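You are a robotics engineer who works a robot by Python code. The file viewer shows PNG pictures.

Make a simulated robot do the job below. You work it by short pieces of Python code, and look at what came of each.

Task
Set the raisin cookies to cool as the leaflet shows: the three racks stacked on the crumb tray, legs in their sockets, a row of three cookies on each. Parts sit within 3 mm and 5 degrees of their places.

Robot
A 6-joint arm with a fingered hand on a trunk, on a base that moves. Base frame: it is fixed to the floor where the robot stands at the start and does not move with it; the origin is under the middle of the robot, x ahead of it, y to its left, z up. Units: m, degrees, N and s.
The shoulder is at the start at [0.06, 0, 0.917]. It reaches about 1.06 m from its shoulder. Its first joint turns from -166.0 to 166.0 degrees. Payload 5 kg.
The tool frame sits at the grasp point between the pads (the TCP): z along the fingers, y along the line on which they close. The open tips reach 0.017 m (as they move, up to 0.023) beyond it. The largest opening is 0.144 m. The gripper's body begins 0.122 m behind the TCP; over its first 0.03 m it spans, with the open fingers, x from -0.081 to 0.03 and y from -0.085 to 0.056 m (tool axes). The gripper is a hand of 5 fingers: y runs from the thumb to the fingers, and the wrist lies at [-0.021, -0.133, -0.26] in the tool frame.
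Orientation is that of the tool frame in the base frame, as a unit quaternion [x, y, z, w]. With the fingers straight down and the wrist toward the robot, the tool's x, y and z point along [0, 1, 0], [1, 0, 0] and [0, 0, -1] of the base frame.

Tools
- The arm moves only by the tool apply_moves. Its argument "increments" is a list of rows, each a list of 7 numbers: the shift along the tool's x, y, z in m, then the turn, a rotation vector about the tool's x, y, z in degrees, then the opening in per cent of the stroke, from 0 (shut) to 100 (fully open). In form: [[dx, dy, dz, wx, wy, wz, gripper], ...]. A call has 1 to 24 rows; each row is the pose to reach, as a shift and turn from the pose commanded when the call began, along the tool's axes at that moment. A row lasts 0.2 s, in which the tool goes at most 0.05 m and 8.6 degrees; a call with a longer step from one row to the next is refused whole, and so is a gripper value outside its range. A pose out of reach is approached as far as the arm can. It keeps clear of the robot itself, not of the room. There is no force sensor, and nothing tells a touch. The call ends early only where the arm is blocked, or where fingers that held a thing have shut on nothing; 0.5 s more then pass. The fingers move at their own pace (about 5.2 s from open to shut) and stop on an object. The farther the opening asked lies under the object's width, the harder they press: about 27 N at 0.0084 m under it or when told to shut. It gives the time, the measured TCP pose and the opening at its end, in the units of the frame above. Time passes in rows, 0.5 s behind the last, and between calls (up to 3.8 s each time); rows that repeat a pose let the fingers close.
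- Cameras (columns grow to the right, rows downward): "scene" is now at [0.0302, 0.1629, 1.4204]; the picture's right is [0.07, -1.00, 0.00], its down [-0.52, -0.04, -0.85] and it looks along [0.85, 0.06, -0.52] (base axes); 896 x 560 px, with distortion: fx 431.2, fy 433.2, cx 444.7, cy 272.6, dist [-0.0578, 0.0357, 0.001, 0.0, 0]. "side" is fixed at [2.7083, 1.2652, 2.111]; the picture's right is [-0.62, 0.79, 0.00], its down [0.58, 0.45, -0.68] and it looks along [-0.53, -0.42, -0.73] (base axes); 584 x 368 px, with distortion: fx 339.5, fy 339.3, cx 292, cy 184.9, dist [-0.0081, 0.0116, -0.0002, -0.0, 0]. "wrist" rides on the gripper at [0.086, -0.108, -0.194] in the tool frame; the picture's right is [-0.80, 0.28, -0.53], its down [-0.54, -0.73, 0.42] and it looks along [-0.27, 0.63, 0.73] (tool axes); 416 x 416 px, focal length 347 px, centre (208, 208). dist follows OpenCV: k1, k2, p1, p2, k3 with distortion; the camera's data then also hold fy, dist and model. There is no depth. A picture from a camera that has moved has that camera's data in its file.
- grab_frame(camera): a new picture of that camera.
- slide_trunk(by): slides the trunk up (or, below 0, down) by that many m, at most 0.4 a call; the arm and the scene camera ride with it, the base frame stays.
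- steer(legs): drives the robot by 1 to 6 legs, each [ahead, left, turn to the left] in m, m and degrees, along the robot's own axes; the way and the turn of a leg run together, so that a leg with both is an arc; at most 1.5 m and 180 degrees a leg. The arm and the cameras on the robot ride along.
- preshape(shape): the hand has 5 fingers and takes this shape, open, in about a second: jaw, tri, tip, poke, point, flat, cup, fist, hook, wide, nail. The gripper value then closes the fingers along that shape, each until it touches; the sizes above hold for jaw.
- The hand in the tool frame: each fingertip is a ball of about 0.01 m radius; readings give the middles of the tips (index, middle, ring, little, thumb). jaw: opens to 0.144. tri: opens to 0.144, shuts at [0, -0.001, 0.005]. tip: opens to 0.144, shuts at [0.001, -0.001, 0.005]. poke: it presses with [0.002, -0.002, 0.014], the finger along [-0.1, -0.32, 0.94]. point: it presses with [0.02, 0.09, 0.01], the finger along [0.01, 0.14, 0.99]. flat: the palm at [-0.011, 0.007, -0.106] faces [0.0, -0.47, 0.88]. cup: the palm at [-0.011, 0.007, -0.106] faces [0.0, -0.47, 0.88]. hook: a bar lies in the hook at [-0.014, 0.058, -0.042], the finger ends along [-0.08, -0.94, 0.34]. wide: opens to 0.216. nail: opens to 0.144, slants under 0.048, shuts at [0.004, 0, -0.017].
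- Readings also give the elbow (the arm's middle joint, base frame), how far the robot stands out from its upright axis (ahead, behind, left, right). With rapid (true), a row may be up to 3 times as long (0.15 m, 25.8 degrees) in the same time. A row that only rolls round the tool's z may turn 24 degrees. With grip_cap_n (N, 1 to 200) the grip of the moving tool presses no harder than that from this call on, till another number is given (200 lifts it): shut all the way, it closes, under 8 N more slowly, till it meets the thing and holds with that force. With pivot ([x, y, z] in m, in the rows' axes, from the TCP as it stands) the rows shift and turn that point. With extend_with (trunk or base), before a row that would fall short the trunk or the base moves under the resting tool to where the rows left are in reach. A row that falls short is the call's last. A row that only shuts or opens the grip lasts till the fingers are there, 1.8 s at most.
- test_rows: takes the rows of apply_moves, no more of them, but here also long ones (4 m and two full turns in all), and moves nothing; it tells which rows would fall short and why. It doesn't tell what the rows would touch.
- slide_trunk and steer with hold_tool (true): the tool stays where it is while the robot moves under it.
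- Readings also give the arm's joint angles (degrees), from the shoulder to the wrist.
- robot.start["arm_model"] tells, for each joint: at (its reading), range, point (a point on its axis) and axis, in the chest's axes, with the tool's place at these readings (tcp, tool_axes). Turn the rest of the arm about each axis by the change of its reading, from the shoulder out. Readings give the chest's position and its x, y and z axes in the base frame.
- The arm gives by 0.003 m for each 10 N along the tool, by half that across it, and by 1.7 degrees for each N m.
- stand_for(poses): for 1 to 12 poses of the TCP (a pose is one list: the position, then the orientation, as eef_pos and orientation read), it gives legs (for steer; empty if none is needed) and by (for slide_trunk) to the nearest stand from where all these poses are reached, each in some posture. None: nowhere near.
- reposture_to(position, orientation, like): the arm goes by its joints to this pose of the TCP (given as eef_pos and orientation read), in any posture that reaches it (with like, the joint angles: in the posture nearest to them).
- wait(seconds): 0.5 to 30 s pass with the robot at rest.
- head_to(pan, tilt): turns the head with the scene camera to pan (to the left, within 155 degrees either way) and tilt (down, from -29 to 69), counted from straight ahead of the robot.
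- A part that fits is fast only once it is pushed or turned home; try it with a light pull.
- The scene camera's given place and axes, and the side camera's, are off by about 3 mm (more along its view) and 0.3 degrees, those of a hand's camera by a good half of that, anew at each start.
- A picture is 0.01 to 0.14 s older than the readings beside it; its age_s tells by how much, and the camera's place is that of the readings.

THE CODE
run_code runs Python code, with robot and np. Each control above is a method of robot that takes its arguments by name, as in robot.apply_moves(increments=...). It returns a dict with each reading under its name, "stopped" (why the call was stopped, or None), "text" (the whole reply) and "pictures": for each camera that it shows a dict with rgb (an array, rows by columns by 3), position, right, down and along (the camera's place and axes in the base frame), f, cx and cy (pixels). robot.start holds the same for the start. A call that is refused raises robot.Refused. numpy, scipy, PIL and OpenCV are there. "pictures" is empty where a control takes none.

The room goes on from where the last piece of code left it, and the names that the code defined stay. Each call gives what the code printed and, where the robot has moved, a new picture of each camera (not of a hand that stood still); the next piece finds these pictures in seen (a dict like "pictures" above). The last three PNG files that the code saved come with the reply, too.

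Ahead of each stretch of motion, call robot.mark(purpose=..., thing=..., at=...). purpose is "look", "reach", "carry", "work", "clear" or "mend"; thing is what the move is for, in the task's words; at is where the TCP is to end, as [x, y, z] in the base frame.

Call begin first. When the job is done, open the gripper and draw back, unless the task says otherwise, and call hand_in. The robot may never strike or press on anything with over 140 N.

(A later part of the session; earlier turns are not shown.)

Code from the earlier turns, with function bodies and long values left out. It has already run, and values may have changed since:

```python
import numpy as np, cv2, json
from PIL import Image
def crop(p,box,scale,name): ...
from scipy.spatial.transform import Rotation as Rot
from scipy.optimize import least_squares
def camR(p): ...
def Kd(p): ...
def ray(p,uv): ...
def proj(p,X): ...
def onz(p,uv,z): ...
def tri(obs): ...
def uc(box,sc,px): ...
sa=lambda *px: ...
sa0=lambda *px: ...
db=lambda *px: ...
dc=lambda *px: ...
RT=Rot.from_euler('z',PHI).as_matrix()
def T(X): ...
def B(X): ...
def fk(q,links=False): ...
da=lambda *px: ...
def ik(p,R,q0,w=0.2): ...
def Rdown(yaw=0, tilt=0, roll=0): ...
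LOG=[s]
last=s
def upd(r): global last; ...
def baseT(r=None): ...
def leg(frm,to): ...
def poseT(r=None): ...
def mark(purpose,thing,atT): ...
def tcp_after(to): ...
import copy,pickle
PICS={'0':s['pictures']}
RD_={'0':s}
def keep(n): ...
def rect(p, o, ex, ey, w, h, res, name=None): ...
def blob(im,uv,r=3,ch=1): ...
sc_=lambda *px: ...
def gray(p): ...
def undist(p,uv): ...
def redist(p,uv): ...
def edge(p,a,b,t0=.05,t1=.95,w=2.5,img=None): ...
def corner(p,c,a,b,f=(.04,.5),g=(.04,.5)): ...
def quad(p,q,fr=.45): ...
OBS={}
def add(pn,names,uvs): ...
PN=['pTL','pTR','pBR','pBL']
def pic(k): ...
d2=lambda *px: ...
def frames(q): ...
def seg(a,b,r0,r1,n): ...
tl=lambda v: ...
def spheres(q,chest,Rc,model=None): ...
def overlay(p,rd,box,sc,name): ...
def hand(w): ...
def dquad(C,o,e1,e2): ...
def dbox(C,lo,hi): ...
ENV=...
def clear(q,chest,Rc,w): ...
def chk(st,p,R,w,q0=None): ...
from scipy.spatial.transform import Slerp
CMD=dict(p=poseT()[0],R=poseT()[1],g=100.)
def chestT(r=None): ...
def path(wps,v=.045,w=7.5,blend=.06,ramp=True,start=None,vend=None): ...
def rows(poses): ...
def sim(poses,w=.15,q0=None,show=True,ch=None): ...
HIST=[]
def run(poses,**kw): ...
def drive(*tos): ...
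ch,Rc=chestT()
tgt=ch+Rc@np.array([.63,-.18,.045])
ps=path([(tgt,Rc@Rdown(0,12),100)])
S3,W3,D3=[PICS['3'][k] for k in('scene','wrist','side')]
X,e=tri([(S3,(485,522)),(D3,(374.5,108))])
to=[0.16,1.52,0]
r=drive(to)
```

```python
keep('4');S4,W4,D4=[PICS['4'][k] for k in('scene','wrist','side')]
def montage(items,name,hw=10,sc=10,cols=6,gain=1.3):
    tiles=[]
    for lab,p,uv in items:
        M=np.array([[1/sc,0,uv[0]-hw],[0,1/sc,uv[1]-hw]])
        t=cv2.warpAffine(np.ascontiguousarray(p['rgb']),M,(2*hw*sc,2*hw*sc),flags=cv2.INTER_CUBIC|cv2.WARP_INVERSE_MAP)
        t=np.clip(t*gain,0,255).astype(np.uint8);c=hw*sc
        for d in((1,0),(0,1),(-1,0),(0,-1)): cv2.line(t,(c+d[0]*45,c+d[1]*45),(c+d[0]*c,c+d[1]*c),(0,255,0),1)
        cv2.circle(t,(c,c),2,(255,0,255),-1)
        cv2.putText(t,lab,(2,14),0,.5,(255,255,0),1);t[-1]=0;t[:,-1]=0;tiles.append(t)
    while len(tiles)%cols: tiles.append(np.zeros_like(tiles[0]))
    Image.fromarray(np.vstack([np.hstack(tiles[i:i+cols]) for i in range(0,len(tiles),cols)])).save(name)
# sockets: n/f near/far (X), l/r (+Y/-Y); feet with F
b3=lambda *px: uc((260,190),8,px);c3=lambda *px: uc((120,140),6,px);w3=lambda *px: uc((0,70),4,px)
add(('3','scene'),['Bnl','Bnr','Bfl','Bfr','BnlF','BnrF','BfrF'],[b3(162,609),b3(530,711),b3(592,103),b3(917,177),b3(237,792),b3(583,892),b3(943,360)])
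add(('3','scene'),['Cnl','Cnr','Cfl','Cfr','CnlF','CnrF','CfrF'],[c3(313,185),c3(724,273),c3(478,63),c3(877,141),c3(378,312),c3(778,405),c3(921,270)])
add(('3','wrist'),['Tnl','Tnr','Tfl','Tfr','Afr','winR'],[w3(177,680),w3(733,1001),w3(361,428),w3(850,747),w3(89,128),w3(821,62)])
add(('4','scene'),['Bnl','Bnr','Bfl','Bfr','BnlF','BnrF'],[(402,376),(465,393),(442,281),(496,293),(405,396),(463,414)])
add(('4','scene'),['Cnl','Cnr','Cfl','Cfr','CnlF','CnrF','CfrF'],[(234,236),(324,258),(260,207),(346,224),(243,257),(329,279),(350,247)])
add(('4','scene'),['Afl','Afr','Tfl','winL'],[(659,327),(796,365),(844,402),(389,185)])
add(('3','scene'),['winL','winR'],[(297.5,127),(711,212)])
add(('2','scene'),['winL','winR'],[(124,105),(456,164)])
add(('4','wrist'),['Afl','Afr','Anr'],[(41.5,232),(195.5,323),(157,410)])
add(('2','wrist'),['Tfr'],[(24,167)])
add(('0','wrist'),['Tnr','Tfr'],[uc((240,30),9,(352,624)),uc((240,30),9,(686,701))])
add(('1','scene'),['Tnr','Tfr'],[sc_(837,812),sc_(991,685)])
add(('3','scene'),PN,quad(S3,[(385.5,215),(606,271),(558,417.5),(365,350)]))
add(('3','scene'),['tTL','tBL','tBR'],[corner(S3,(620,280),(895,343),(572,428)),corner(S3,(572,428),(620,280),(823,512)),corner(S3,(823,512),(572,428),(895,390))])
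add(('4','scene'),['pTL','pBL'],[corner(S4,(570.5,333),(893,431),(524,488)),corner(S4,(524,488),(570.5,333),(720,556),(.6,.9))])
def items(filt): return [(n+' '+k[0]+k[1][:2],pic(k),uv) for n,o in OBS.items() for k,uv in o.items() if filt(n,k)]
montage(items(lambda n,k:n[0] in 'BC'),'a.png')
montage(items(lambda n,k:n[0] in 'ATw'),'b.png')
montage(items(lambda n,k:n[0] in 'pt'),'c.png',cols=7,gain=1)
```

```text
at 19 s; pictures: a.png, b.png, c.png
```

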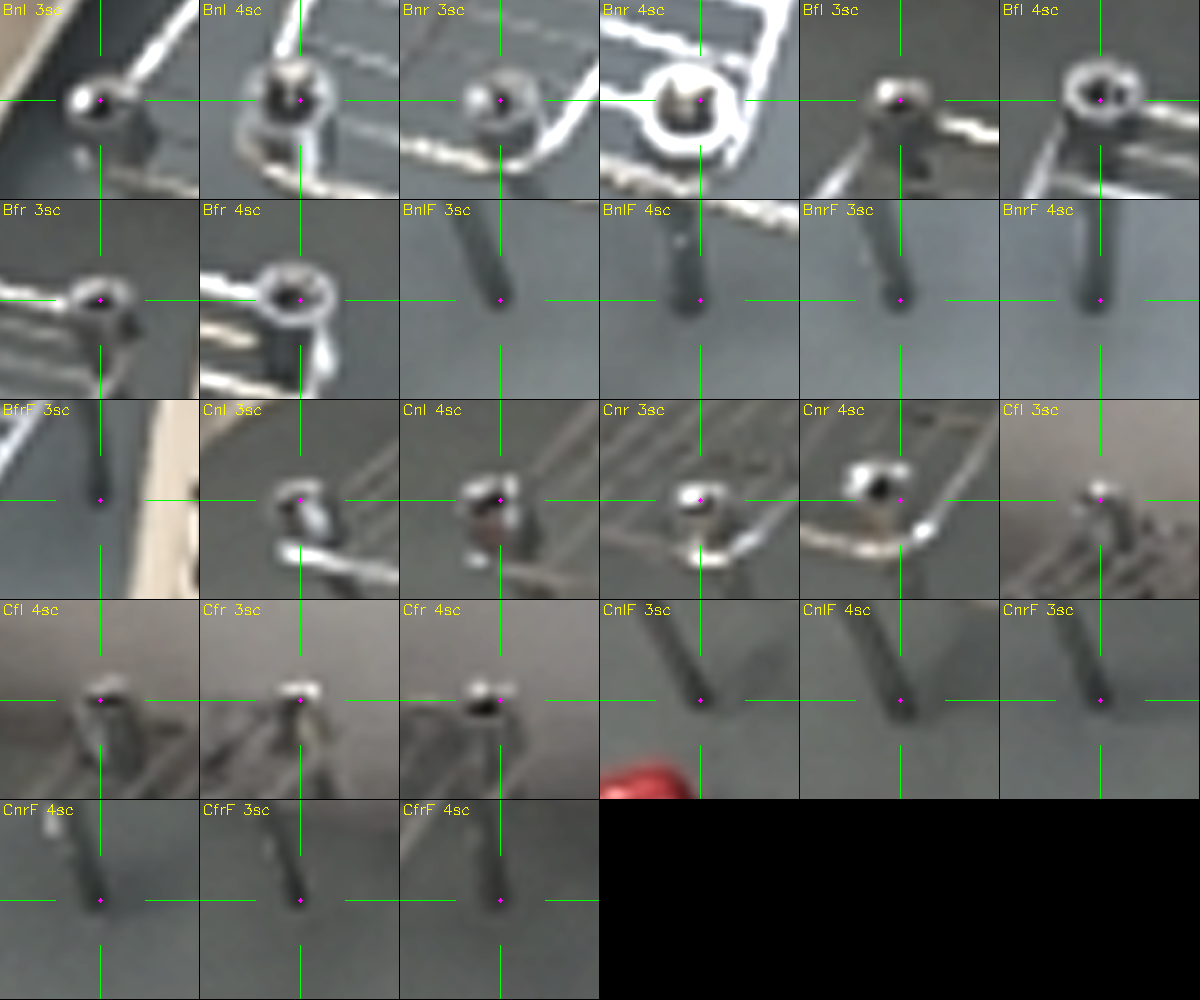

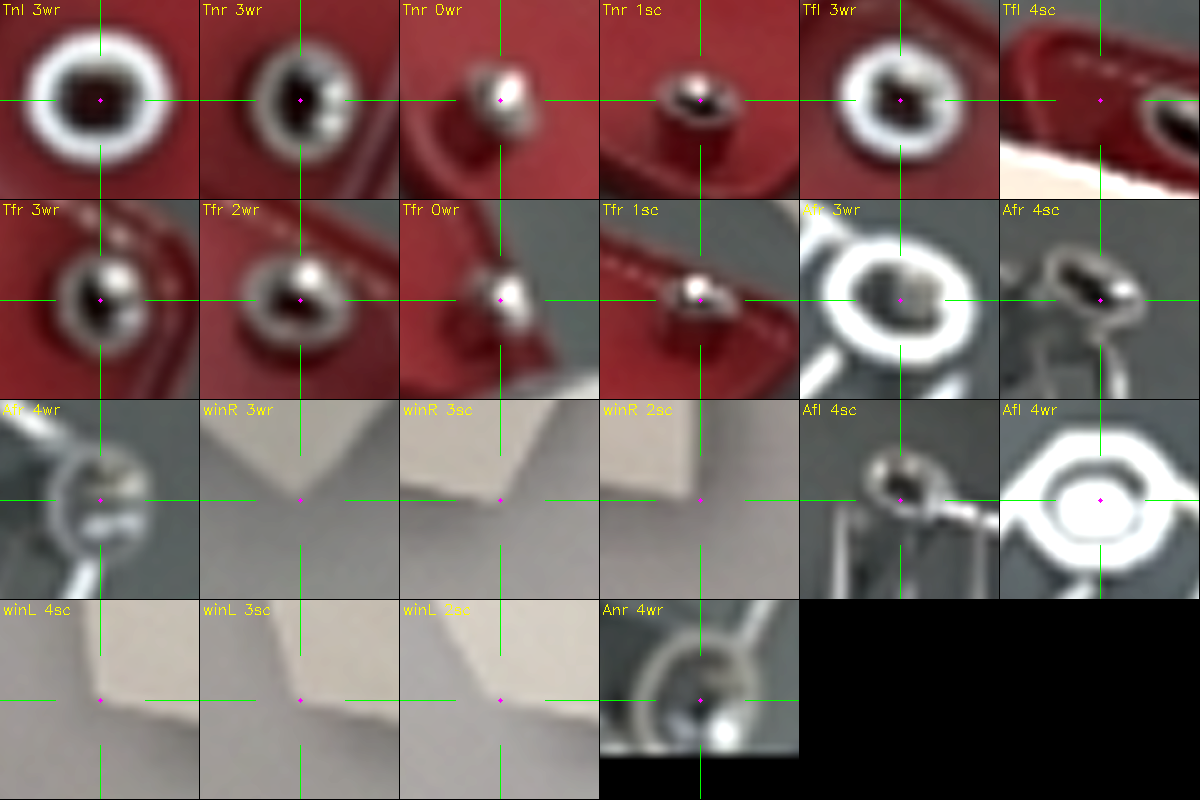

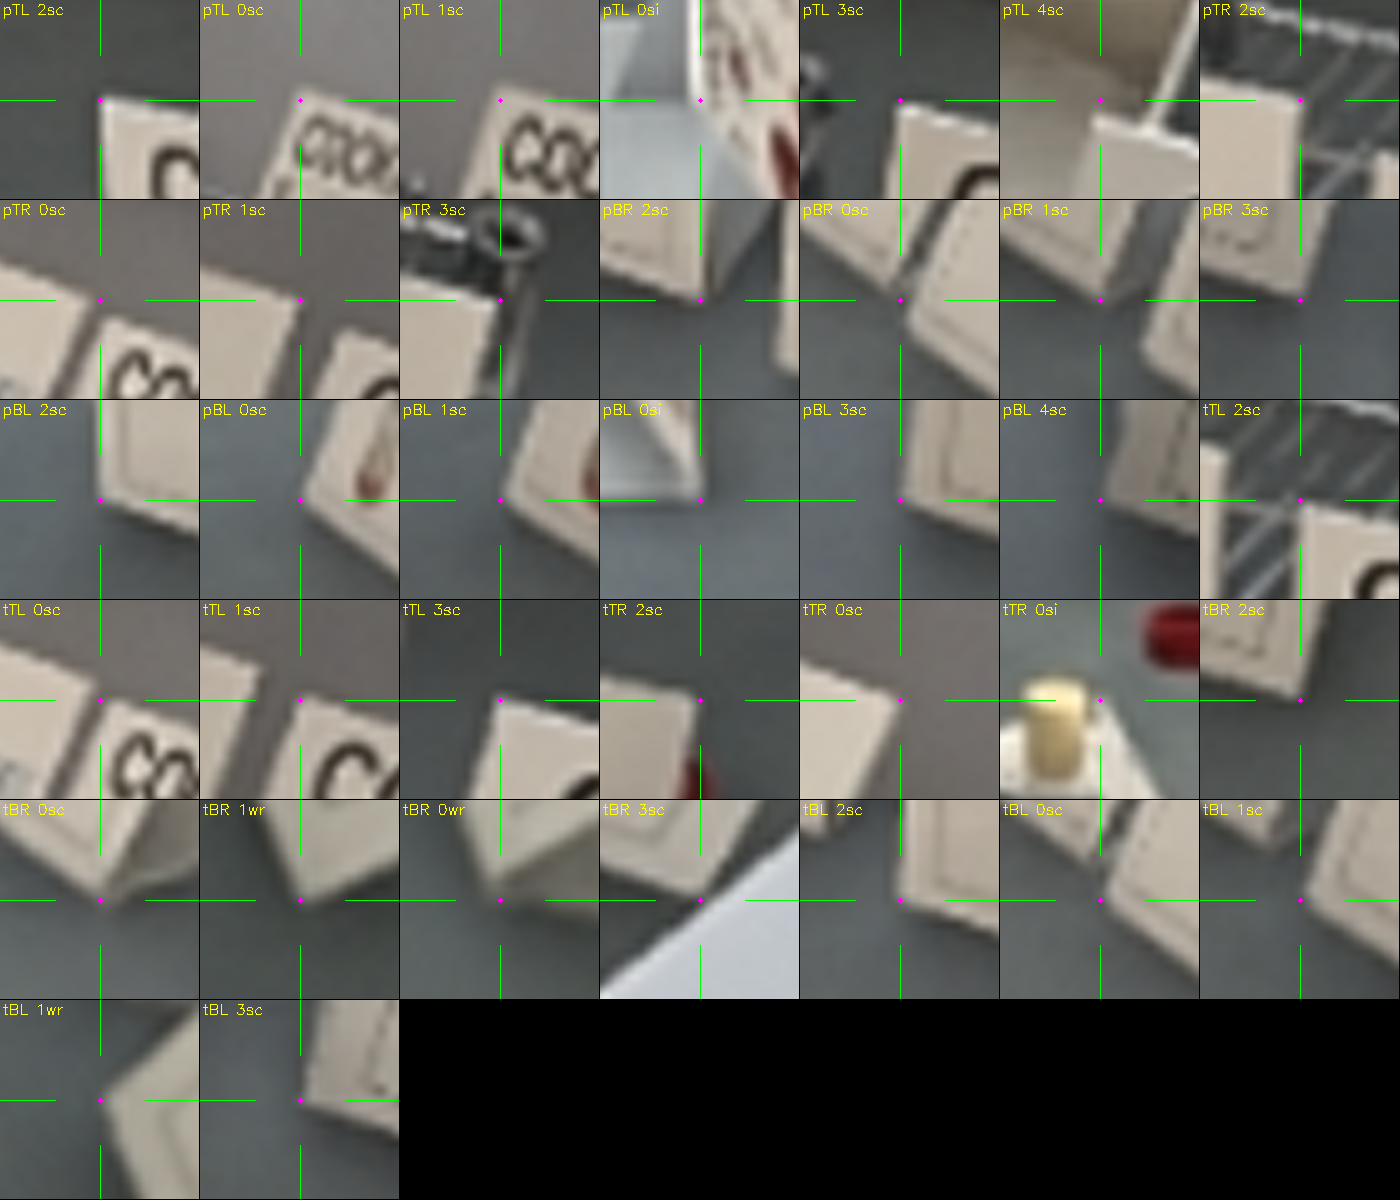

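```python
CN={'sc':'scene','wr':'wrist','si':'side'}
def fix(txt):
    for it in txt.strip().split(';'):
        n,k,dx,dy=it.split();OBS[n][(k[:-2],CN[k[-2:]])]+=np.array([float(dx),float(dy)])/10
fix('Bnl 3sc 1 0;Bnl 4sc -11 -4;Bnr 3sc 1 -2;Bnr 4sc -14 7;Bfl 3sc 2 -2;Bfl 4sc 3 -10;Bfr 4sc -5 -6;BnlF 3sc -1 -3;BnlF 4sc -12 3;BnrF 3sc -1 -4;BnrF 4sc -4 -1;BfrF 3sc 0 -4;Cnl 3sc 0 -3;Cnl 4sc -9 -3;Cnr 3sc 2 -2;Cnr 4sc -20 -18;Cfl 4sc 3 -3;Cfr 3sc -1 -2;Cfr 4sc -12 0;CnlF 4sc 0 10;CnrF 4sc -5 0;CfrF 4sc -4 -2;Tnl 3wr -2 -1;Tnr 3wr 3 1;Tnr 0wr 2 0;Tnr 1sc -2 -1;Tfr 3wr 2 2;Tfr 2wr -2 0;Tfr 1sc 0 -2;Afr 3wr -1 1;Afr 4sc -6 -13;Afr 4wr -1 2;winR 3sc -3 6;winR 2sc -6 0;Afl 4sc 4 -18;Afl 4wr -3 1;Anr 4wr -3 -2;pTL 4sc -6 14;pTL 1sc -6 -12;pTL 0sc 0 -8;tBR 0wr -10 -8')
del OBS['Tfl'][('4','scene')]
add(('4','scene'),['Tfl'],[(853,404.7)])
add(('3','scene'),['Afr'],[OBS['pTR'][('3','scene')]+[.8,-6.7]])
add(('0','side'),['Cfr','Cnr','Cfl','Cnl','Bfl','BflF','BnlF','Tfl','Tnl','Tfr','Tnr','Anl','AnlF','AflF'],[db(94,643),db(251,638),db(71,970),db(249,961),db(239,352),db(241,404),db(510,399),dc(227,523),dc(361,523),dc(233,375),dc(359,376),dc(342,742),dc(339,811),dc(185,809)])
montage(items(lambda n,k:k[1]=='side' and n[0] in 'ABCT' or (n,k) in[('Tfl',('4','scene')),('Afr',('3','scene'))]),'a.png')
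STAND={'0':0,'1':1,'2':2,'3':3}
def stand(n): return STAND.get(n,4)
def camT(p):
    q=dict(p)
    for k in('position','right','down','along'): q[k]=T(p[k])
    return q
def perturb(p,rv,tv,world=None):
    R=camR(p);pos=np.array(p['position'])+R.T@tv;R=Rot.from_rotvec(rv).as_matrix().T@R
    if world is not None:
        c,d=world;Rz=Rot.from_rotvec([0,0,d[2]]).as_matrix();pos=Rz@(pos-c)+c+[d[0],d[1],0];R=R@Rz.T
    q=dict(p);q.update(position=pos,right=R[0],down=R[1],along=R[2]);return q
dg=np.pi/180
PAR={'zt':[.85],'dim':[.128,.062,.085,.02],'A':[.765,1.32,0],'B':[.67,1.85,0],'C':[.83,2.34,0],'T':[.742,.94,0]}
PAR={k:np.array(v,float) for k,v in PAR.items()}
def point(n,V):
    if n[0] in 'ABCT' and n[1] in 'nf' and n[2] in 'lr':
        a,b,h,ht=V['dim'];x,y,th=V[n[0]];sx=-1 if n[1]=='n' else 1;sy=1 if n[2]=='l' else -1
        lx,ly=(sx*a,sy*b) if n[0]=='B' else (sx*b,sy*a)
        z=V['zt'][0]+(0 if n.endswith('F') else ht if n[0]=='T' else h)
        return np.array([x+lx*np.cos(th)-ly*np.sin(th),y+lx*np.sin(th)+ly*np.cos(th),z])
    return V['P'+n]
CT={}
def cam(k,V=None):
    V=V or PAR
    if k not in CT: CT[k]=camT(pic(k))
    m=V['M'+k[1]]+V.get(('N',)+k,0);st=stand(k[0]);w=None
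    if k[1]!='side' and ('S',st) in V: w=(T(RD_[k[0]]['chest position']),V[('S',st)])
    return perturb(CT[k],m[:3],m[3:],w)
def ba(sd=(.004,.3*dg),nz=(.1*dg,.0007),verbose=True,extra=None):
    pri={}
    for c,(a,t) in{'scene':(.25*dg,.003),'side':(.5*dg,.008),'wrist':(.15*dg,.0017)}.items():
        PAR.setdefault('M'+c,np.zeros(6));pri['M'+c]=np.array([a,a,a,t,t,t*1.6])
    ks=sorted({k for o in OBS.values() for k in o})
    for k in ks:
        if k[1]!='side':
            PAR.setdefault(('N',)+k,np.zeros(6));pri[('N',)+k]=np.array([nz[0]]*3+[nz[1]]*3)
            if stand(k[0])!=4: PAR.setdefault(('S',stand(k[0])),np.zeros(3));pri[('S',stand(k[0]))]=np.array([sd[0],sd[0],sd[1]])
    for n,o in OBS.items():
        try: point(n,PAR)
        except KeyError: PAR['P'+n]=tri([(cam(k),uv) for k,uv in o.items()])[0]
    keys=list(PAR);sz=np.cumsum([0]+[len(PAR[k]) for k in keys])
    by={k:[(n,o[k]) for n,o in OBS.items() if k in o] for k in ks}
    def un(x): return {k:x[sz[i]:sz[i+1]] for i,k in enumerate(keys)}
    def f(x):
        V=un(x);res=[]
        for k,l in by.items():
            sg=np.array([.7 if n[0] in 'ptw' else .3 for n,_ in l])[:,None]
            res.append(((proj(cam(k,V),[point(n,V) for n,_ in l])-[uv for _,uv in l])/sg).ravel())
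        res+=[V[k]/sg for k,sg in pri.items()]
        if extra: res.append(extra(V))
        return np.concatenate(res)
    r=least_squares(f,np.concatenate([PAR[k] for k in keys]),loss='soft_l1',f_scale=2,x_scale=.001,max_nfev=15)
    PAR.update(un(r.x));sig=un(np.sqrt(np.abs(np.diag(np.linalg.pinv(r.jac.T@r.jac)))))
    print('cost',round(r.cost,1),'n',len(r.fun),len(r.x))
    if verbose:
        for k in keys:
            if k[0]!='N': print(k,PAR[k],'+-',sig[k])
        for k,l in by.items():
            e=proj(cam(k),[point(n,PAR) for n,_ in l])-[uv for _,uv in l]
            print(k,round(float(np.sqrt((e**2).mean())),2),[(n,np.round(x,1).tolist()) for (n,_),x in zip(l,e) if np.abs(x).max()>.9],PAR.get(('N',)+k))
    return sig
sig=ba()
```

```text
cost 29.5 n 292 137
zt [0.8645] +- [0.0025]
dim [0.1261 0.061  0.0787 0.0174] +- [0.0003 0.0002 0.0005 0.0009]
A [ 0.7562  1.3261 -0.0279] +- [0.0019 0.0019 0.0027]
B [0.6658 1.8512 0.0335] +- [0.0021 0.0021 0.0025]
C [0.8214 2.3398 0.0421] +- [0.0027 0.003  0.0027]
T [0.7419 0.9432 0.0089] +- [0.0021 0.002  0.0028]
Mscene [ 0.0085 -0.0005 -0.0007  0.0028  0.002  -0.0005] +- [0.0017 0.0017 0.0017 0.0022 0.0022 0.0026]
Mside [ 0.0009  0.0062 -0.0025 -0.0067 -0.0011  0.0025] +- [0.0021 0.0032 0.0033 0.0056 0.0042 0.0054]
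Mwrist [-0.0012  0.0002 -0.0005 -0.0006 -0.0004 -0.0023] +- [0.0021 0.0021 0.0019 0.0015 0.0015 0.0023]
('S', 0) [-0.0007 -0.0006  0.0002] +- [0.0028 0.0029 0.0025]
('S', 1) [0.0004 0.     0.    ] +- [0.0024 0.0022 0.0025]
('S', 2) [-0.0001 -0.0002  0.0013] +- [0.002  0.0022 0.0023]
('S', 3) [ 0.0002 -0.0005  0.0014] +- [0.0013 0.0014 0.0017]
PpTL [0.596  1.644  1.1264] +- [0.0023 0.0021 0.0025]
PpTR [0.5947 1.2234 1.1259] +- [0.0024 0.0021 0.0025]
PpBR [0.4442 1.2249 0.8641] +- [0.0024 0.0022 0.003 ]
PpBL [0.4458 1.6452 0.8657] +- [0.0022 0.0022 0.0029]
PtTL [0.5841 1.2005 1.1264] +- [0.0024 0.0021 0.0025]
PtTR [0.5876 0.7796 1.1255] +- [0.003  0.0025 0.0028]
PtBR [0.4376 0.7781 0.8641] +- [0.0023 0.0022 0.0026]
PtBL [0.4341 1.1997 0.8658] +- [0.0022 0.0022 0.0027]
PwinR [0.9518 1.0089 1.0509] +- [0.0038 0.0021 0.0037]
PwinL [0.9433 2.1068 1.0521] +- [0.0049 0.0044 0.0041]
('0', 'scene') 0.39 [] [-0.0003 -0.0004  0.     -0.      0.0001 -0.    ]
('0', 'side') 0.26 [] None
('0', 'wrist') 0.09 [] [ 0.0002  0.0005  0.0003  0.0001 -0.0001 -0.0001]
('1', 'scene') 0.21 [] [-0.0001 -0.0003  0.     -0.      0.     -0.0001]
('1', 'wrist') 0.19 [] [-0.0004  0.0001 -0.0001 -0.      0.      0.0002]
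('2', 'scene') 0.19 [] [ 0.0002  0.0005  0.0001  0.0001 -0.      0.    ]
('2', 'wrist') 0.03 [] [-0.     -0.0006 -0.0001 -0.0001  0.     -0.0001]
('3', 'scene') 0.16 [] [ 0.0006  0.0002  0.     -0.      0.0001  0.0001]
('3', 'wrist') 0.11 [] [-0.0001  0.0002 -0.0006 -0.      0.      0.0002]
('4', 'scene') 0.18 [] [ 0.0005  0.     -0.0003  0.0001 -0.0001 -0.0001]
('4', 'wrist') 0.11 [] [-0.0001 -0.0001  0.0005  0.     -0.0001 -0.0004]
at 19 s; pictures: a.png
```

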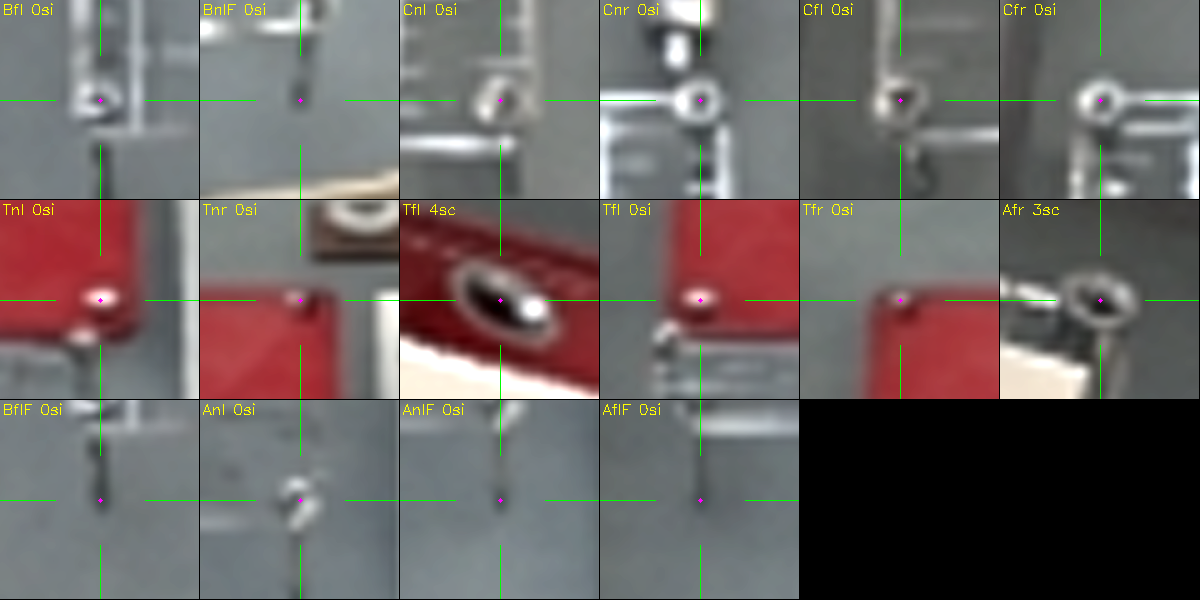

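```python
for n in '01234':
    p=camT(PICS[n]['wrist']);pp,R=poseT(RD_[n]);ch,Rc=chestT(RD_[n]);pf,Rf=fk(RD_[n]['joint angles'])
    print(n,R.T@(p['position']-pp),Rot.from_matrix(R.T@camR(p).T).as_rotvec(degrees=True),'fk',(ch+Rc@pf-pp)*1000,Rot.from_matrix(Rc@Rf@R.T).as_rotvec(degrees=True))
sig=ba(sd=(.0003,.02*dg),nz=(.04*dg,.0004))
it=[]
for n in '0234':
    pp,R=poseT(RD_[n])
    for c in('scene','wrist'):
        for i,t in enumerate(RD_[n]['fingertips']):
            uv=proj(cam((n,c)),pp+R@t)[0]
            if (c=='scene' and i in(0,4)) or (c=='wrist' and i in (0,1,2) and n in '04'): it.append((f'{n}{c[:2]} {i}',pic((n,c)),uv))
montage(it,'a.png',hw=20,sc=6,cols=5,gain=1.8)
def rectT(c,o,ex,ey,w,h,res):
    xs=np.arange(0,w,res);ys=np.arange(0,h,res)
    G=np.array(o)+xs[None,:,None]*np.array(ex)+ys[:,None,None]*np.array(ey)
    uv=proj(c,G.reshape(-1,3)).reshape(len(ys),len(xs),2).astype(np.float32)
    return cv2.remap(np.ascontiguousarray(c['rgb']).astype(np.uint8),uv[...,0],uv[...,1],cv2.INTER_CUBIC)
def top(k,ctr,th,w=.32,h=.2,res=.00025,gain=1.3):
    # picture: right = -long axis (th from +Y), down = toward the robot
    ex=np.array([np.sin(th),-np.cos(th),0]);ey=np.array([-np.cos(th),-np.sin(th),0])
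    return np.clip(rectT(cam(k),np.array(ctr)-ex*w/2-ey*h/2,ex,ey,w,h,res)*gain,0,255).astype(np.uint8)
ZT=PAR['zt'][0]
Image.fromarray(top(('4','wrist'),[*PAR['A'][:2],ZT+.062],PAR['A'][2])).save('b.png')
Image.fromarray(top(('4','scene'),[*PAR['B'][:2],ZT+.062],PAR['B'][2]+np.pi/2,gain=1)).save('c.png')
```

```text
0 [ 0.0874 -0.1076 -0.1925] [-35.1014  45.949  142.2345] fk [ 0.0922  0.4392 -0.9086] [-0.0062 -0.1244 -0.0932]
1 [ 0.0866 -0.1094 -0.195 ] [-34.8321  45.9878 142.2708] fk [-0.1913 -0.766   1.3692] [ 0.2052 -0.0532  0.0808]
2 [ 0.086  -0.1081 -0.193 ] [-35.1374  45.8199 142.2523] fk [-2.1759 -0.0421  1.0595] [ 0.0306 -0.0063  0.0157]
3 [ 0.0859 -0.1078 -0.1945] [-34.9693  45.7211 142.2571] fk [ 0.154  -1.9726  0.1353] [ 0.0165  0.051  -0.0526]
4 [ 0.0867 -0.1086 -0.1933] [-34.9921  45.9292 142.2608] fk [-0.169   0.0399  0.1268] [ 0.0036 -0.0175 -0.0681]
cost 32.0 n 292 137
zt [0.865] +- [0.002]
dim [0.1262 0.061  0.0788 0.0175] +- [0.0002 0.0001 0.0004 0.0009]
A [ 0.7554  1.3261 -0.0267] +- [0.0011 0.0013 0.0019]
B [0.6646 1.8514 0.0341] +- [0.0014 0.0015 0.0019]
C [0.82   2.3402 0.0425] +- [0.0018 0.002  0.0022]
T [0.741  0.943  0.0084] +- [0.001  0.0012 0.0018]
Mscene [ 0.0089 -0.0012 -0.0016  0.0027  0.0024 -0.0022] +- [0.0014 0.001  0.001  0.0016 0.002  0.0019]
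Mside [ 0.0011  0.0062 -0.003  -0.0054 -0.0012  0.0013] +- [0.002  0.003  0.003  0.0052 0.0039 0.0043]
Mwrist [-0.0012 -0.0001 -0.0013 -0.0006 -0.0003 -0.0036] +- [0.0018 0.0017 0.0012 0.0014 0.0013 0.0018]
('S', 0) [-0. -0.  0.] +- [0.0003 0.0003 0.0003]
('S', 1) [ 0.  0. -0.] +- [0.0003 0.0003 0.0003]
('S', 2) [-0.      0.      0.0001] +- [0.0003 0.0003 0.0003]
('S', 3) [ 0.     -0.0001  0.0001] +- [0.0003 0.0003 0.0003]
PpTL [0.5947 1.6441 1.1273] +- [0.0017 0.0016 0.0023]
PpTR [0.5935 1.2234 1.1267] +- [0.0019 0.0016 0.0024]
PpBR [0.4431 1.2248 0.8647] +- [0.0017 0.0017 0.0026]
PpBL [0.4445 1.6452 0.8665] +- [0.0016 0.0017 0.0025]
PtTL [0.583  1.2004 1.1272] +- [0.0019 0.0016 0.0024]
PtTR [0.5868 0.7795 1.1264] +- [0.0022 0.0018 0.0025]
PtBR [0.4366 0.7777 0.8649] +- [0.0012 0.0013 0.0021]
PtBL [0.4329 1.1996 0.8665] +- [0.0014 0.0017 0.0023]
PwinR [0.951  1.0087 1.0517] +- [0.0032 0.0014 0.0034]
PwinL [0.9421 2.1073 1.0527] +- [0.004  0.0036 0.0035]
('0', 'scene') 0.4 [] [-0.0002 -0.0003 -0.     -0.0001  0.0001  0.    ]
('0', 'side') 0.26 [] None
('0', 'wrist') 0.16 [] [-0.      0.0002  0.0001  0.      0.     -0.    ]
('1', 'scene') 0.22 [] [ 0.     -0.      0.0001 -0.      0.     -0.    ]
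('1', 'wrist') 0.21 [] [-0.0001  0.0001 -0.      0.      0.      0.0001]
('2', 'scene') 0.2 [] [-0.      0.0002 -0.      0.0001  0.     -0.    ]
('2', 'wrist') 0.13 [] [-0.     -0.0004 -0.0001 -0.0002  0.     -0.0001]
('3', 'scene') 0.16 [] [ 0.0001 -0.0001 -0.0003  0.      0.0001  0.    ]
('3', 'wrist') 0.12 [] [ 0.0001  0.0002 -0.0002  0.0001 -0.      0.0001]
('4', 'scene') 0.18 [] [ 0.0003  0.0002  0.0002  0.     -0.0001 -0.    ]
('4', 'wrist') 0.11 [] [-0.0001 -0.      0.      0.     -0.     -0.0001]
at 19 s; pictures: a.png, b.png, c.png
```

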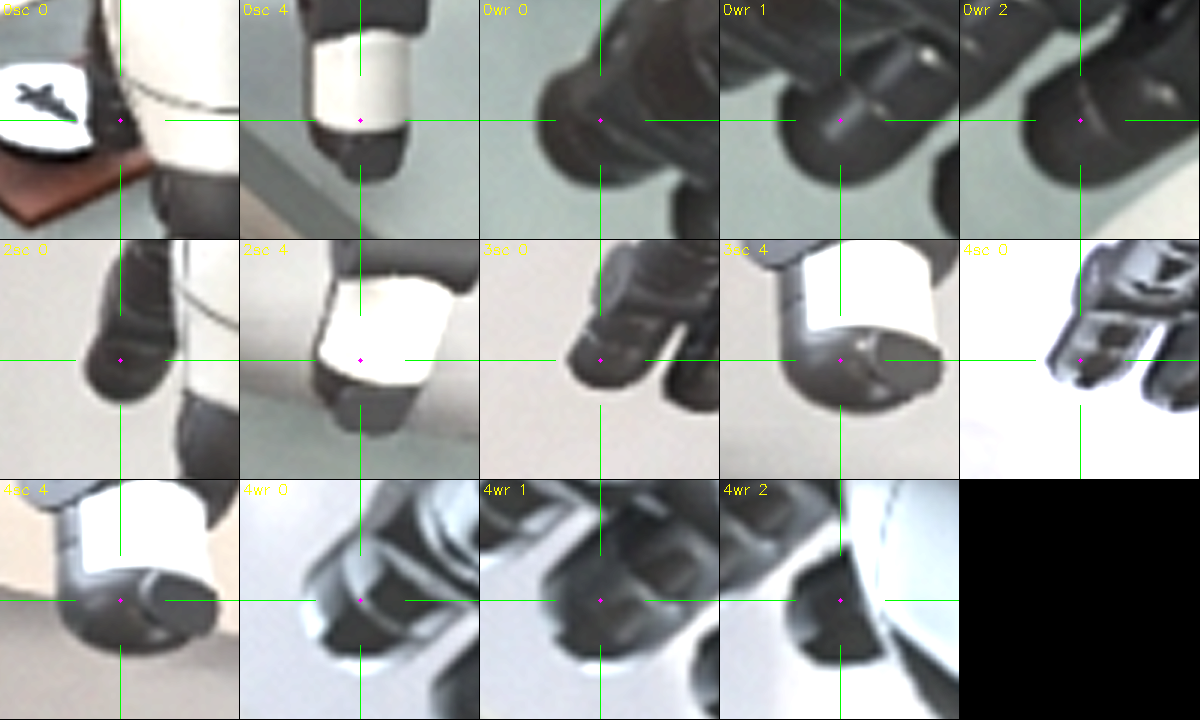

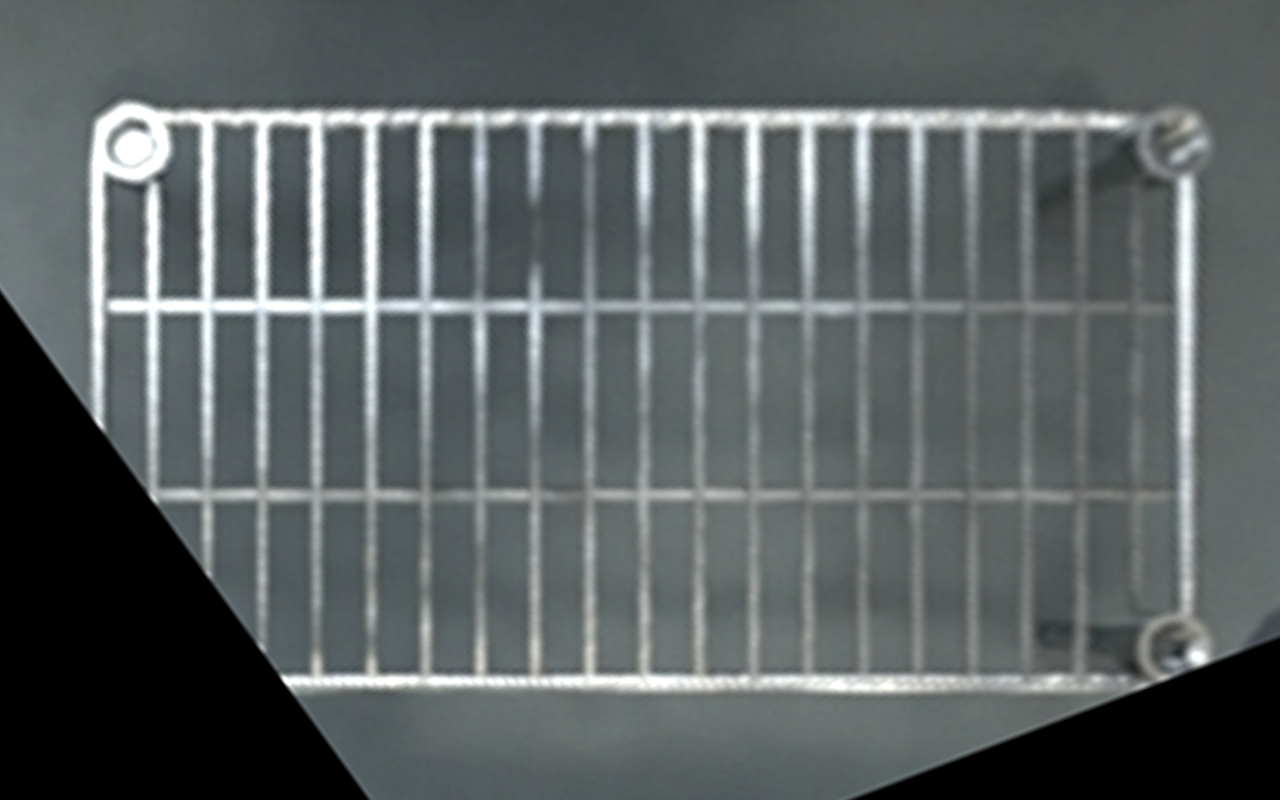

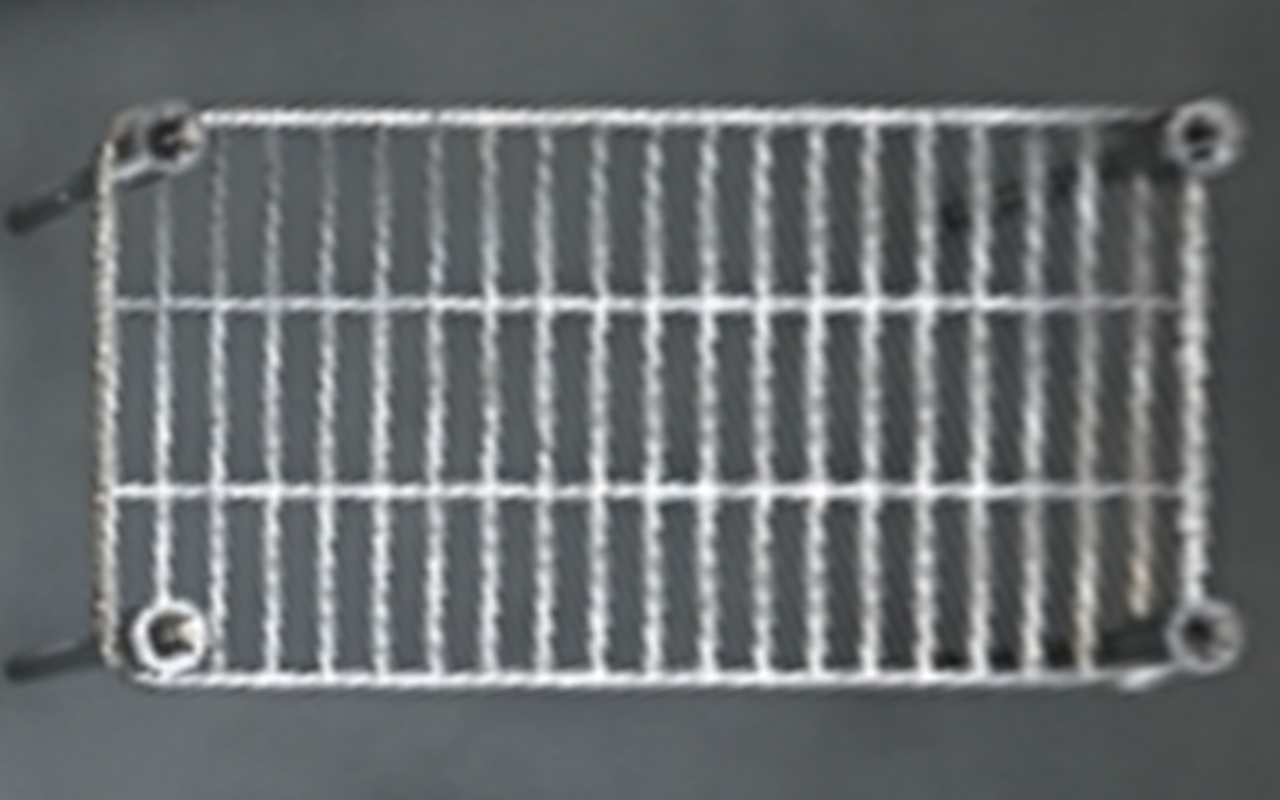

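```python
ENV.update(towerleaf=lambda C:dquad(C,[.437,.775,.865],[0,.43,0],[.150,0,.262])-.003,
     pressleaf=lambda C:dquad(C,[.446,1.22,.865],[0,.428,0],[.150,0,.262])-.003,
     gus1=lambda C:dquad(C,[.632,.85,.865],[0,.28,0],[-.07,0,.22]),
     gus2=lambda C:dquad(C,[.642,1.3,.865],[0,.28,0],[-.07,0,.22]))
WS=[(camT({k:v for k,v in PICS[n]['wrist'].items() if k!='rgb'}),poseT(RD_[n])) for n in '01234']
def mount():
    return np.mean([R.T@(p['position']-pp) for p,(pp,R) in WS],0),Rot.from_matrix([R.T@camR(p).T for p,(pp,R) in WS]).mean().as_matrix()
def toolW(n):
    p=camT(PICS[n]['wrist']);t,Rm=mount();R=camR(p).T@Rm.T;return p['position']-R@t,R
CMDS={}
def keep(n):
    PICS[n]=copy.deepcopy(seen);RD_[n]={k:v for k,v in last.items() if k!='pictures'}
    if 'wrist' not in PICS[n]: PICS[n]['wrist']=robot.grab_frame(camera='wrist')['pictures']['wrist']
    WS.append((camT({k:v for k,v in PICS[n]['wrist'].items() if k!='rgb'}),poseT()))
    CMDS[n]=(CMD['p'].copy(),CMD['R'].copy())
    p,R=toolW(n);print(n,'tool',p,'off cmd mm',np.round((p-CMD['p'])*1000,1),'deg',np.round(Rot.from_matrix(R@CMD['R'].T).as_rotvec(degrees=True),2))
p,R=toolW('4');CMD.update(p=p,R=R,g=100.)
RB=Rdown(90+np.degrees(PAR['B'][2]),5)
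gB=np.array([*PAR['B'][:2],ZT+.067-.011])+RB[:,0]*.008
ps=path([([.72,1.55,1.24],Rdown(35,10),90),([.67,1.82,1.18],Rdown(80,6),80),(gB+[0,0,.07],RB,80)]);q=sim(ps,w=.21)
q=sim([(gB,RB,80)],w=.18,q0=q)
ch,_=chestT()
for t in (0,3,5,8): print(t,chk(ch,(.741,.951,.938-.004-.083*np.sin(t*dg)),Rdown(0.5,t),.17),chk(ch,(.755,1.334,.932-.004-.083*np.sin(t*dg)),Rdown(-1.5,t),.17))
```

```text
0 [0.781 1.351 1.223] [ 21.  11.   0.  86.  -8.  71. -48.] 0.0 (0.017, 'wall', 72)
1 [0.768 1.394 1.227] [ 18.   8.   0.  90.  -6.  71. -52.] 0.0 (0.024, 'wall', 72)
2 [0.755 1.436 1.23 ] [ 14.   4.   0.  93.  -4.  72. -56.] 0.0 (0.033, 'wall', 72)
3 [0.742 1.479 1.234] [ 10.   2.   0.  96.  -3.  72. -60.] 0.0 (0.044, 'wall', 72)
4 [0.729 1.521 1.236] [  6.  -0.   0.  98.  -2.  73. -63.] 0.0 (0.056, 'wall', 72)
5 [0.718 1.564 1.234] [  2.  -1.   0.  99.  -1.  73. -66.] 0.0 (0.068, 'wall', 72)
6 [0.709 1.607 1.227] [ -2.  -2.   0. 101.   1.  73. -70.] 0.0 (0.081, 'wall', 72)
7 [0.701 1.65  1.218] [ -7.  -1.   0. 101.   3.  72. -73.] 0.0 (0.095, 'wall', 72)
8 [0.694 1.693 1.208] [-11.   0.   0. 102.   5.  71. -76.] 0.0 (0.087, 'pressleaf', 31)
9 [0.686 1.736 1.199] [-16.   2.   0. 101.   7.  71. -80.] 0.0 (0.079, 'pressleaf', 31)
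10 [0.678 1.778 1.188] [-20.   5.   0. 100.   9.  70. -84.] 0.0 (0.074, 'pressleaf', 31)
11 [0.671 1.808 1.166] [-23.   7.   0. 100.  11.  69. -88.] 0.0 (0.072, 'pressleaf', 31)
12 [0.667 1.827 1.133] [-25.  10.   0. 101.  14.  65. -92.] 0.0 (0.072, 'pressleaf', 31)
13 [0.664 1.835 1.09 ] [-26.  13.   0. 104.  19.  61. -96.] 0.0 (0.083, 'pressleaf', 31)
14 [0.66  1.842 1.046] [ -26.   17.    0.  105.   23.   57. -102.] 0.0 (0.097, 'pressleaf', 37)
15 [0.658 1.848 1.011] [ -27.   20.    0.  106.   27.   54. -106.] 0.0 (0.109, 'pressleaf', 37)
16 [0.657 1.851 0.991] [ -27.   22.    0.  107.   29.   53. -109.] 0.0 (0.109, 'pressleaf', 24)
rows 17 min clear (0.017, 'wall', 72, 0) max joint step 5.2 ik err 0.0 end q [ -27.   22.    0.  107.   29.   53. -109.]
0 [0.657 1.851 0.921] [ -27.   29.    0.  108.   37.   46. -116.] 0.0 (0.075, 'pressleaf', 17)
rows 1 min clear (0.075, 'pressleaf', 17, 0) max joint step 8.5 ik err 0.0 end q [ -27.   29.    0.  108.   37.   46. -116.]
0 (array([ 57.,  56.,   0.,  60.,  26.,  58., -96.]), 0.0, [(0.002, 'towerleaf', 17), (0.021, 'gus1', 31)]) (array([  26.,   22.,    0.,  121.,   75.,   17., -103.]), 0.0, [(-0.002, 'pressleaf', 17), (0.023, 'gus2', 31)])
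3 (array([ 56.,  58.,   0.,  57.,  21.,  60., -92.]), 0.0, [(0.01, 'towerleaf', 17), (0.022, 'gus1', 31)]) (array([ 26.,  23.,   0., 119.,  59.,  17., -87.]), 0.0, [(0.006, 'pressleaf', 17), (0.024, 'gus2', 31)])
5 (array([ 55.,  59.,   0.,  55.,  17.,  61., -90.]), 0.0, [(0.015, 'towerleaf', 17), (0.022, 'gus1', 31)]) (array([ 25.,  24.,   0., 117.,  48.,  18., -77.]), 0.0, [(0.013, 'pressleaf', 17), (0.024, 'gus2', 31)])
8 (array([ 54.,  61.,   0.,  51.,  12.,  63., -86.]), 0.0, [(0.022, 'gus1', 31), (0.024, 'towerleaf', 17)]) (array([ 24.,  25.,   0., 115.,  35.,  20., -64.]), 0.0, [(0.023, 'pressleaf', 17), (0.024, 'gus2', 31)])
at 19 s; pictures: none, as the robot has not moved
```

```python
RB=Rdown(90+np.degrees(PAR['B'][2]),6)
ps=path([([.72,1.55,1.24],Rdown(35,10),90),([.67,1.82,1.18],Rdown(80,6),80),(gB+[0,0,.06],RB,80)])
mark('reach','rack',gB)
r=run(ps);print(r['fingertips'])
```

```text
t 23.6 at [0.6563 1.85   0.9819] err mm [-0.3 -1.1  0.9] deg [-0.31 -0.04 -0.15] w 0.1736 q [-27.3, 23.0, 0.0, 106.5, 28.0, 51.8, -107.6] chest z 1.1767
[[0.0076, 0.0964, -0.0047], [-0.0161, 0.0965, -0.004], [-0.0389, 0.0969, -0.0092], [-0.0612, 0.0936, -0.0365], [0.0, -0.0973, -0.0059]]
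at 24 s; pictures: scene, wrist, side
```

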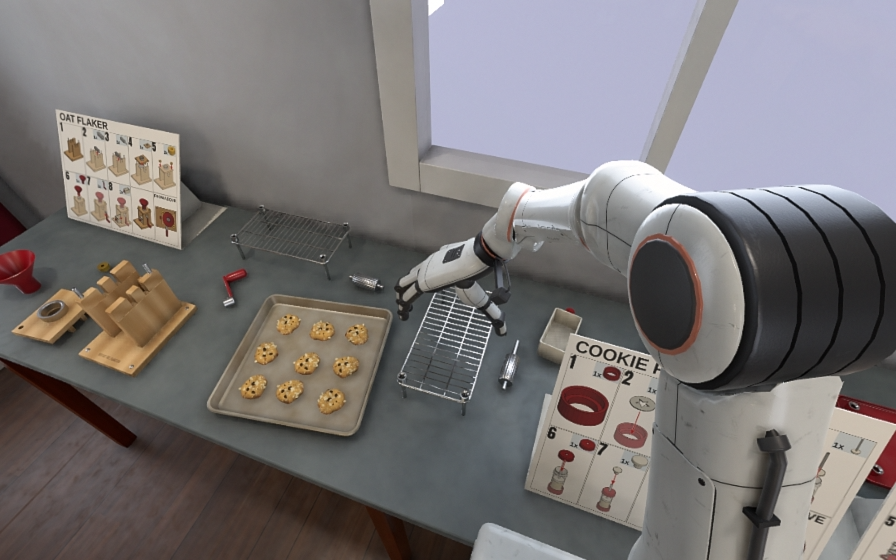

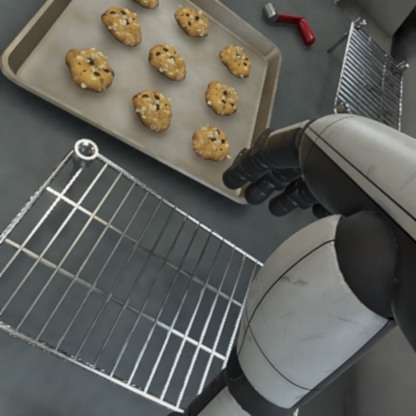

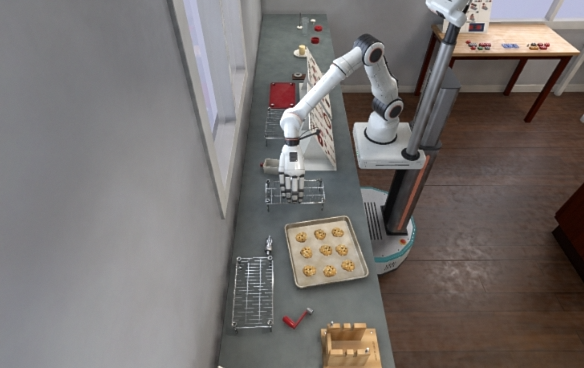

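```python
keep('5');S5,W5=PICS['5']['scene'],PICS['5']['wrist']
crop(np.clip(S5['rgb']*1.3,0,255),(380,220,530,350),8,'a.png')
# rack frame: x across (toward the fingers), y along, z up, origin at the feet level
RA,RBW,RH=.135,.070,.067
def rack_lines():
    Ls=[([sx*RBW,-RA+.02,RH],[sx*RBW,RA-.02,RH],'rim') for sx in(-1,1)]+[([-RBW+.02,sy*RA,RH],[RBW-.02,sy*RA,RH],'rim') for sy in(-1,1)]
    Ls+=[([-RBW+.004,i*RA/10,RH+.001],[RBW-.004,i*RA/10,RH+.001],'x') for i in range(-8,9)]
    Ls+=[([sx*RBW/3,-RA,RH-.001],[sx*RBW/3,RA,RH-.001],'l') for sx in(-1,1)]
    return Ls
def rackpose(n):
    x,y,th=PAR[n];return np.array([x,y,PAR['zt'][0]]),Rot.from_rotvec([0,0,th+(np.pi/2 if n=='B' else 0)]).as_matrix()
def canvas(k,box=None,sc=2.5,gain=1.3):
    im=pic(k)['rgb'];box=box or (0,0,im.shape[1],im.shape[0])
    im=cv2.resize(np.clip(im[box[1]:box[3],box[0]:box[2]]*gain,0,255).astype(np.uint8),None,fx=sc,fy=sc,interpolation=cv2.INTER_CUBIC)
    c=cam(k)
    def poly(X,col=(0,255,0)):
        uv=(proj(c,X)-box[:2]+.5)*sc-.5;cv2.polylines(im,[np.round(uv*16).astype(np.int32)],False,col,1,cv2.LINE_AA,4)
    return im,poly
def circ(c,r_,R=np.eye(3)):
    an=np.linspace(0,2*np.pi,33);return np.array(c)+np.c_[np.cos(an),np.sin(an),0*an]*r_@R.T
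def draw_rack(poly,pose,col=(0,255,0),wires=True):
    p,R=pose;a,b,h,_=PAR['dim']
    for u,v,t in rack_lines():
        if wires or t=='rim': poly(p+np.linspace(u,v,6)@R.T,col)
    for sx in(-1,1):
        for sy in(-1,1):
            poly(circ(p+R@[sx*b,sy*a,h],.009,R),col);poly(circ(p+R@[sx*b,sy*a,0],.0035,R),col)
im,poly=canvas(('5','wrist'));draw_rack(poly,rackpose('B'));draw_rack(poly,rackpose('C'),wires=False);Image.fromarray(im).save('b.png')
crop(np.clip(W5['rgb']*1.3,0,255),(50,0,270,175),5,'c.png')
```

```text
5 tool [0.6558 1.8514 0.9818] off cmd mm [-0.7  0.3  0.7] deg [-0.17 -0.01 -0.09]
at 24 s; pictures: a.png, b.png, c.png
```

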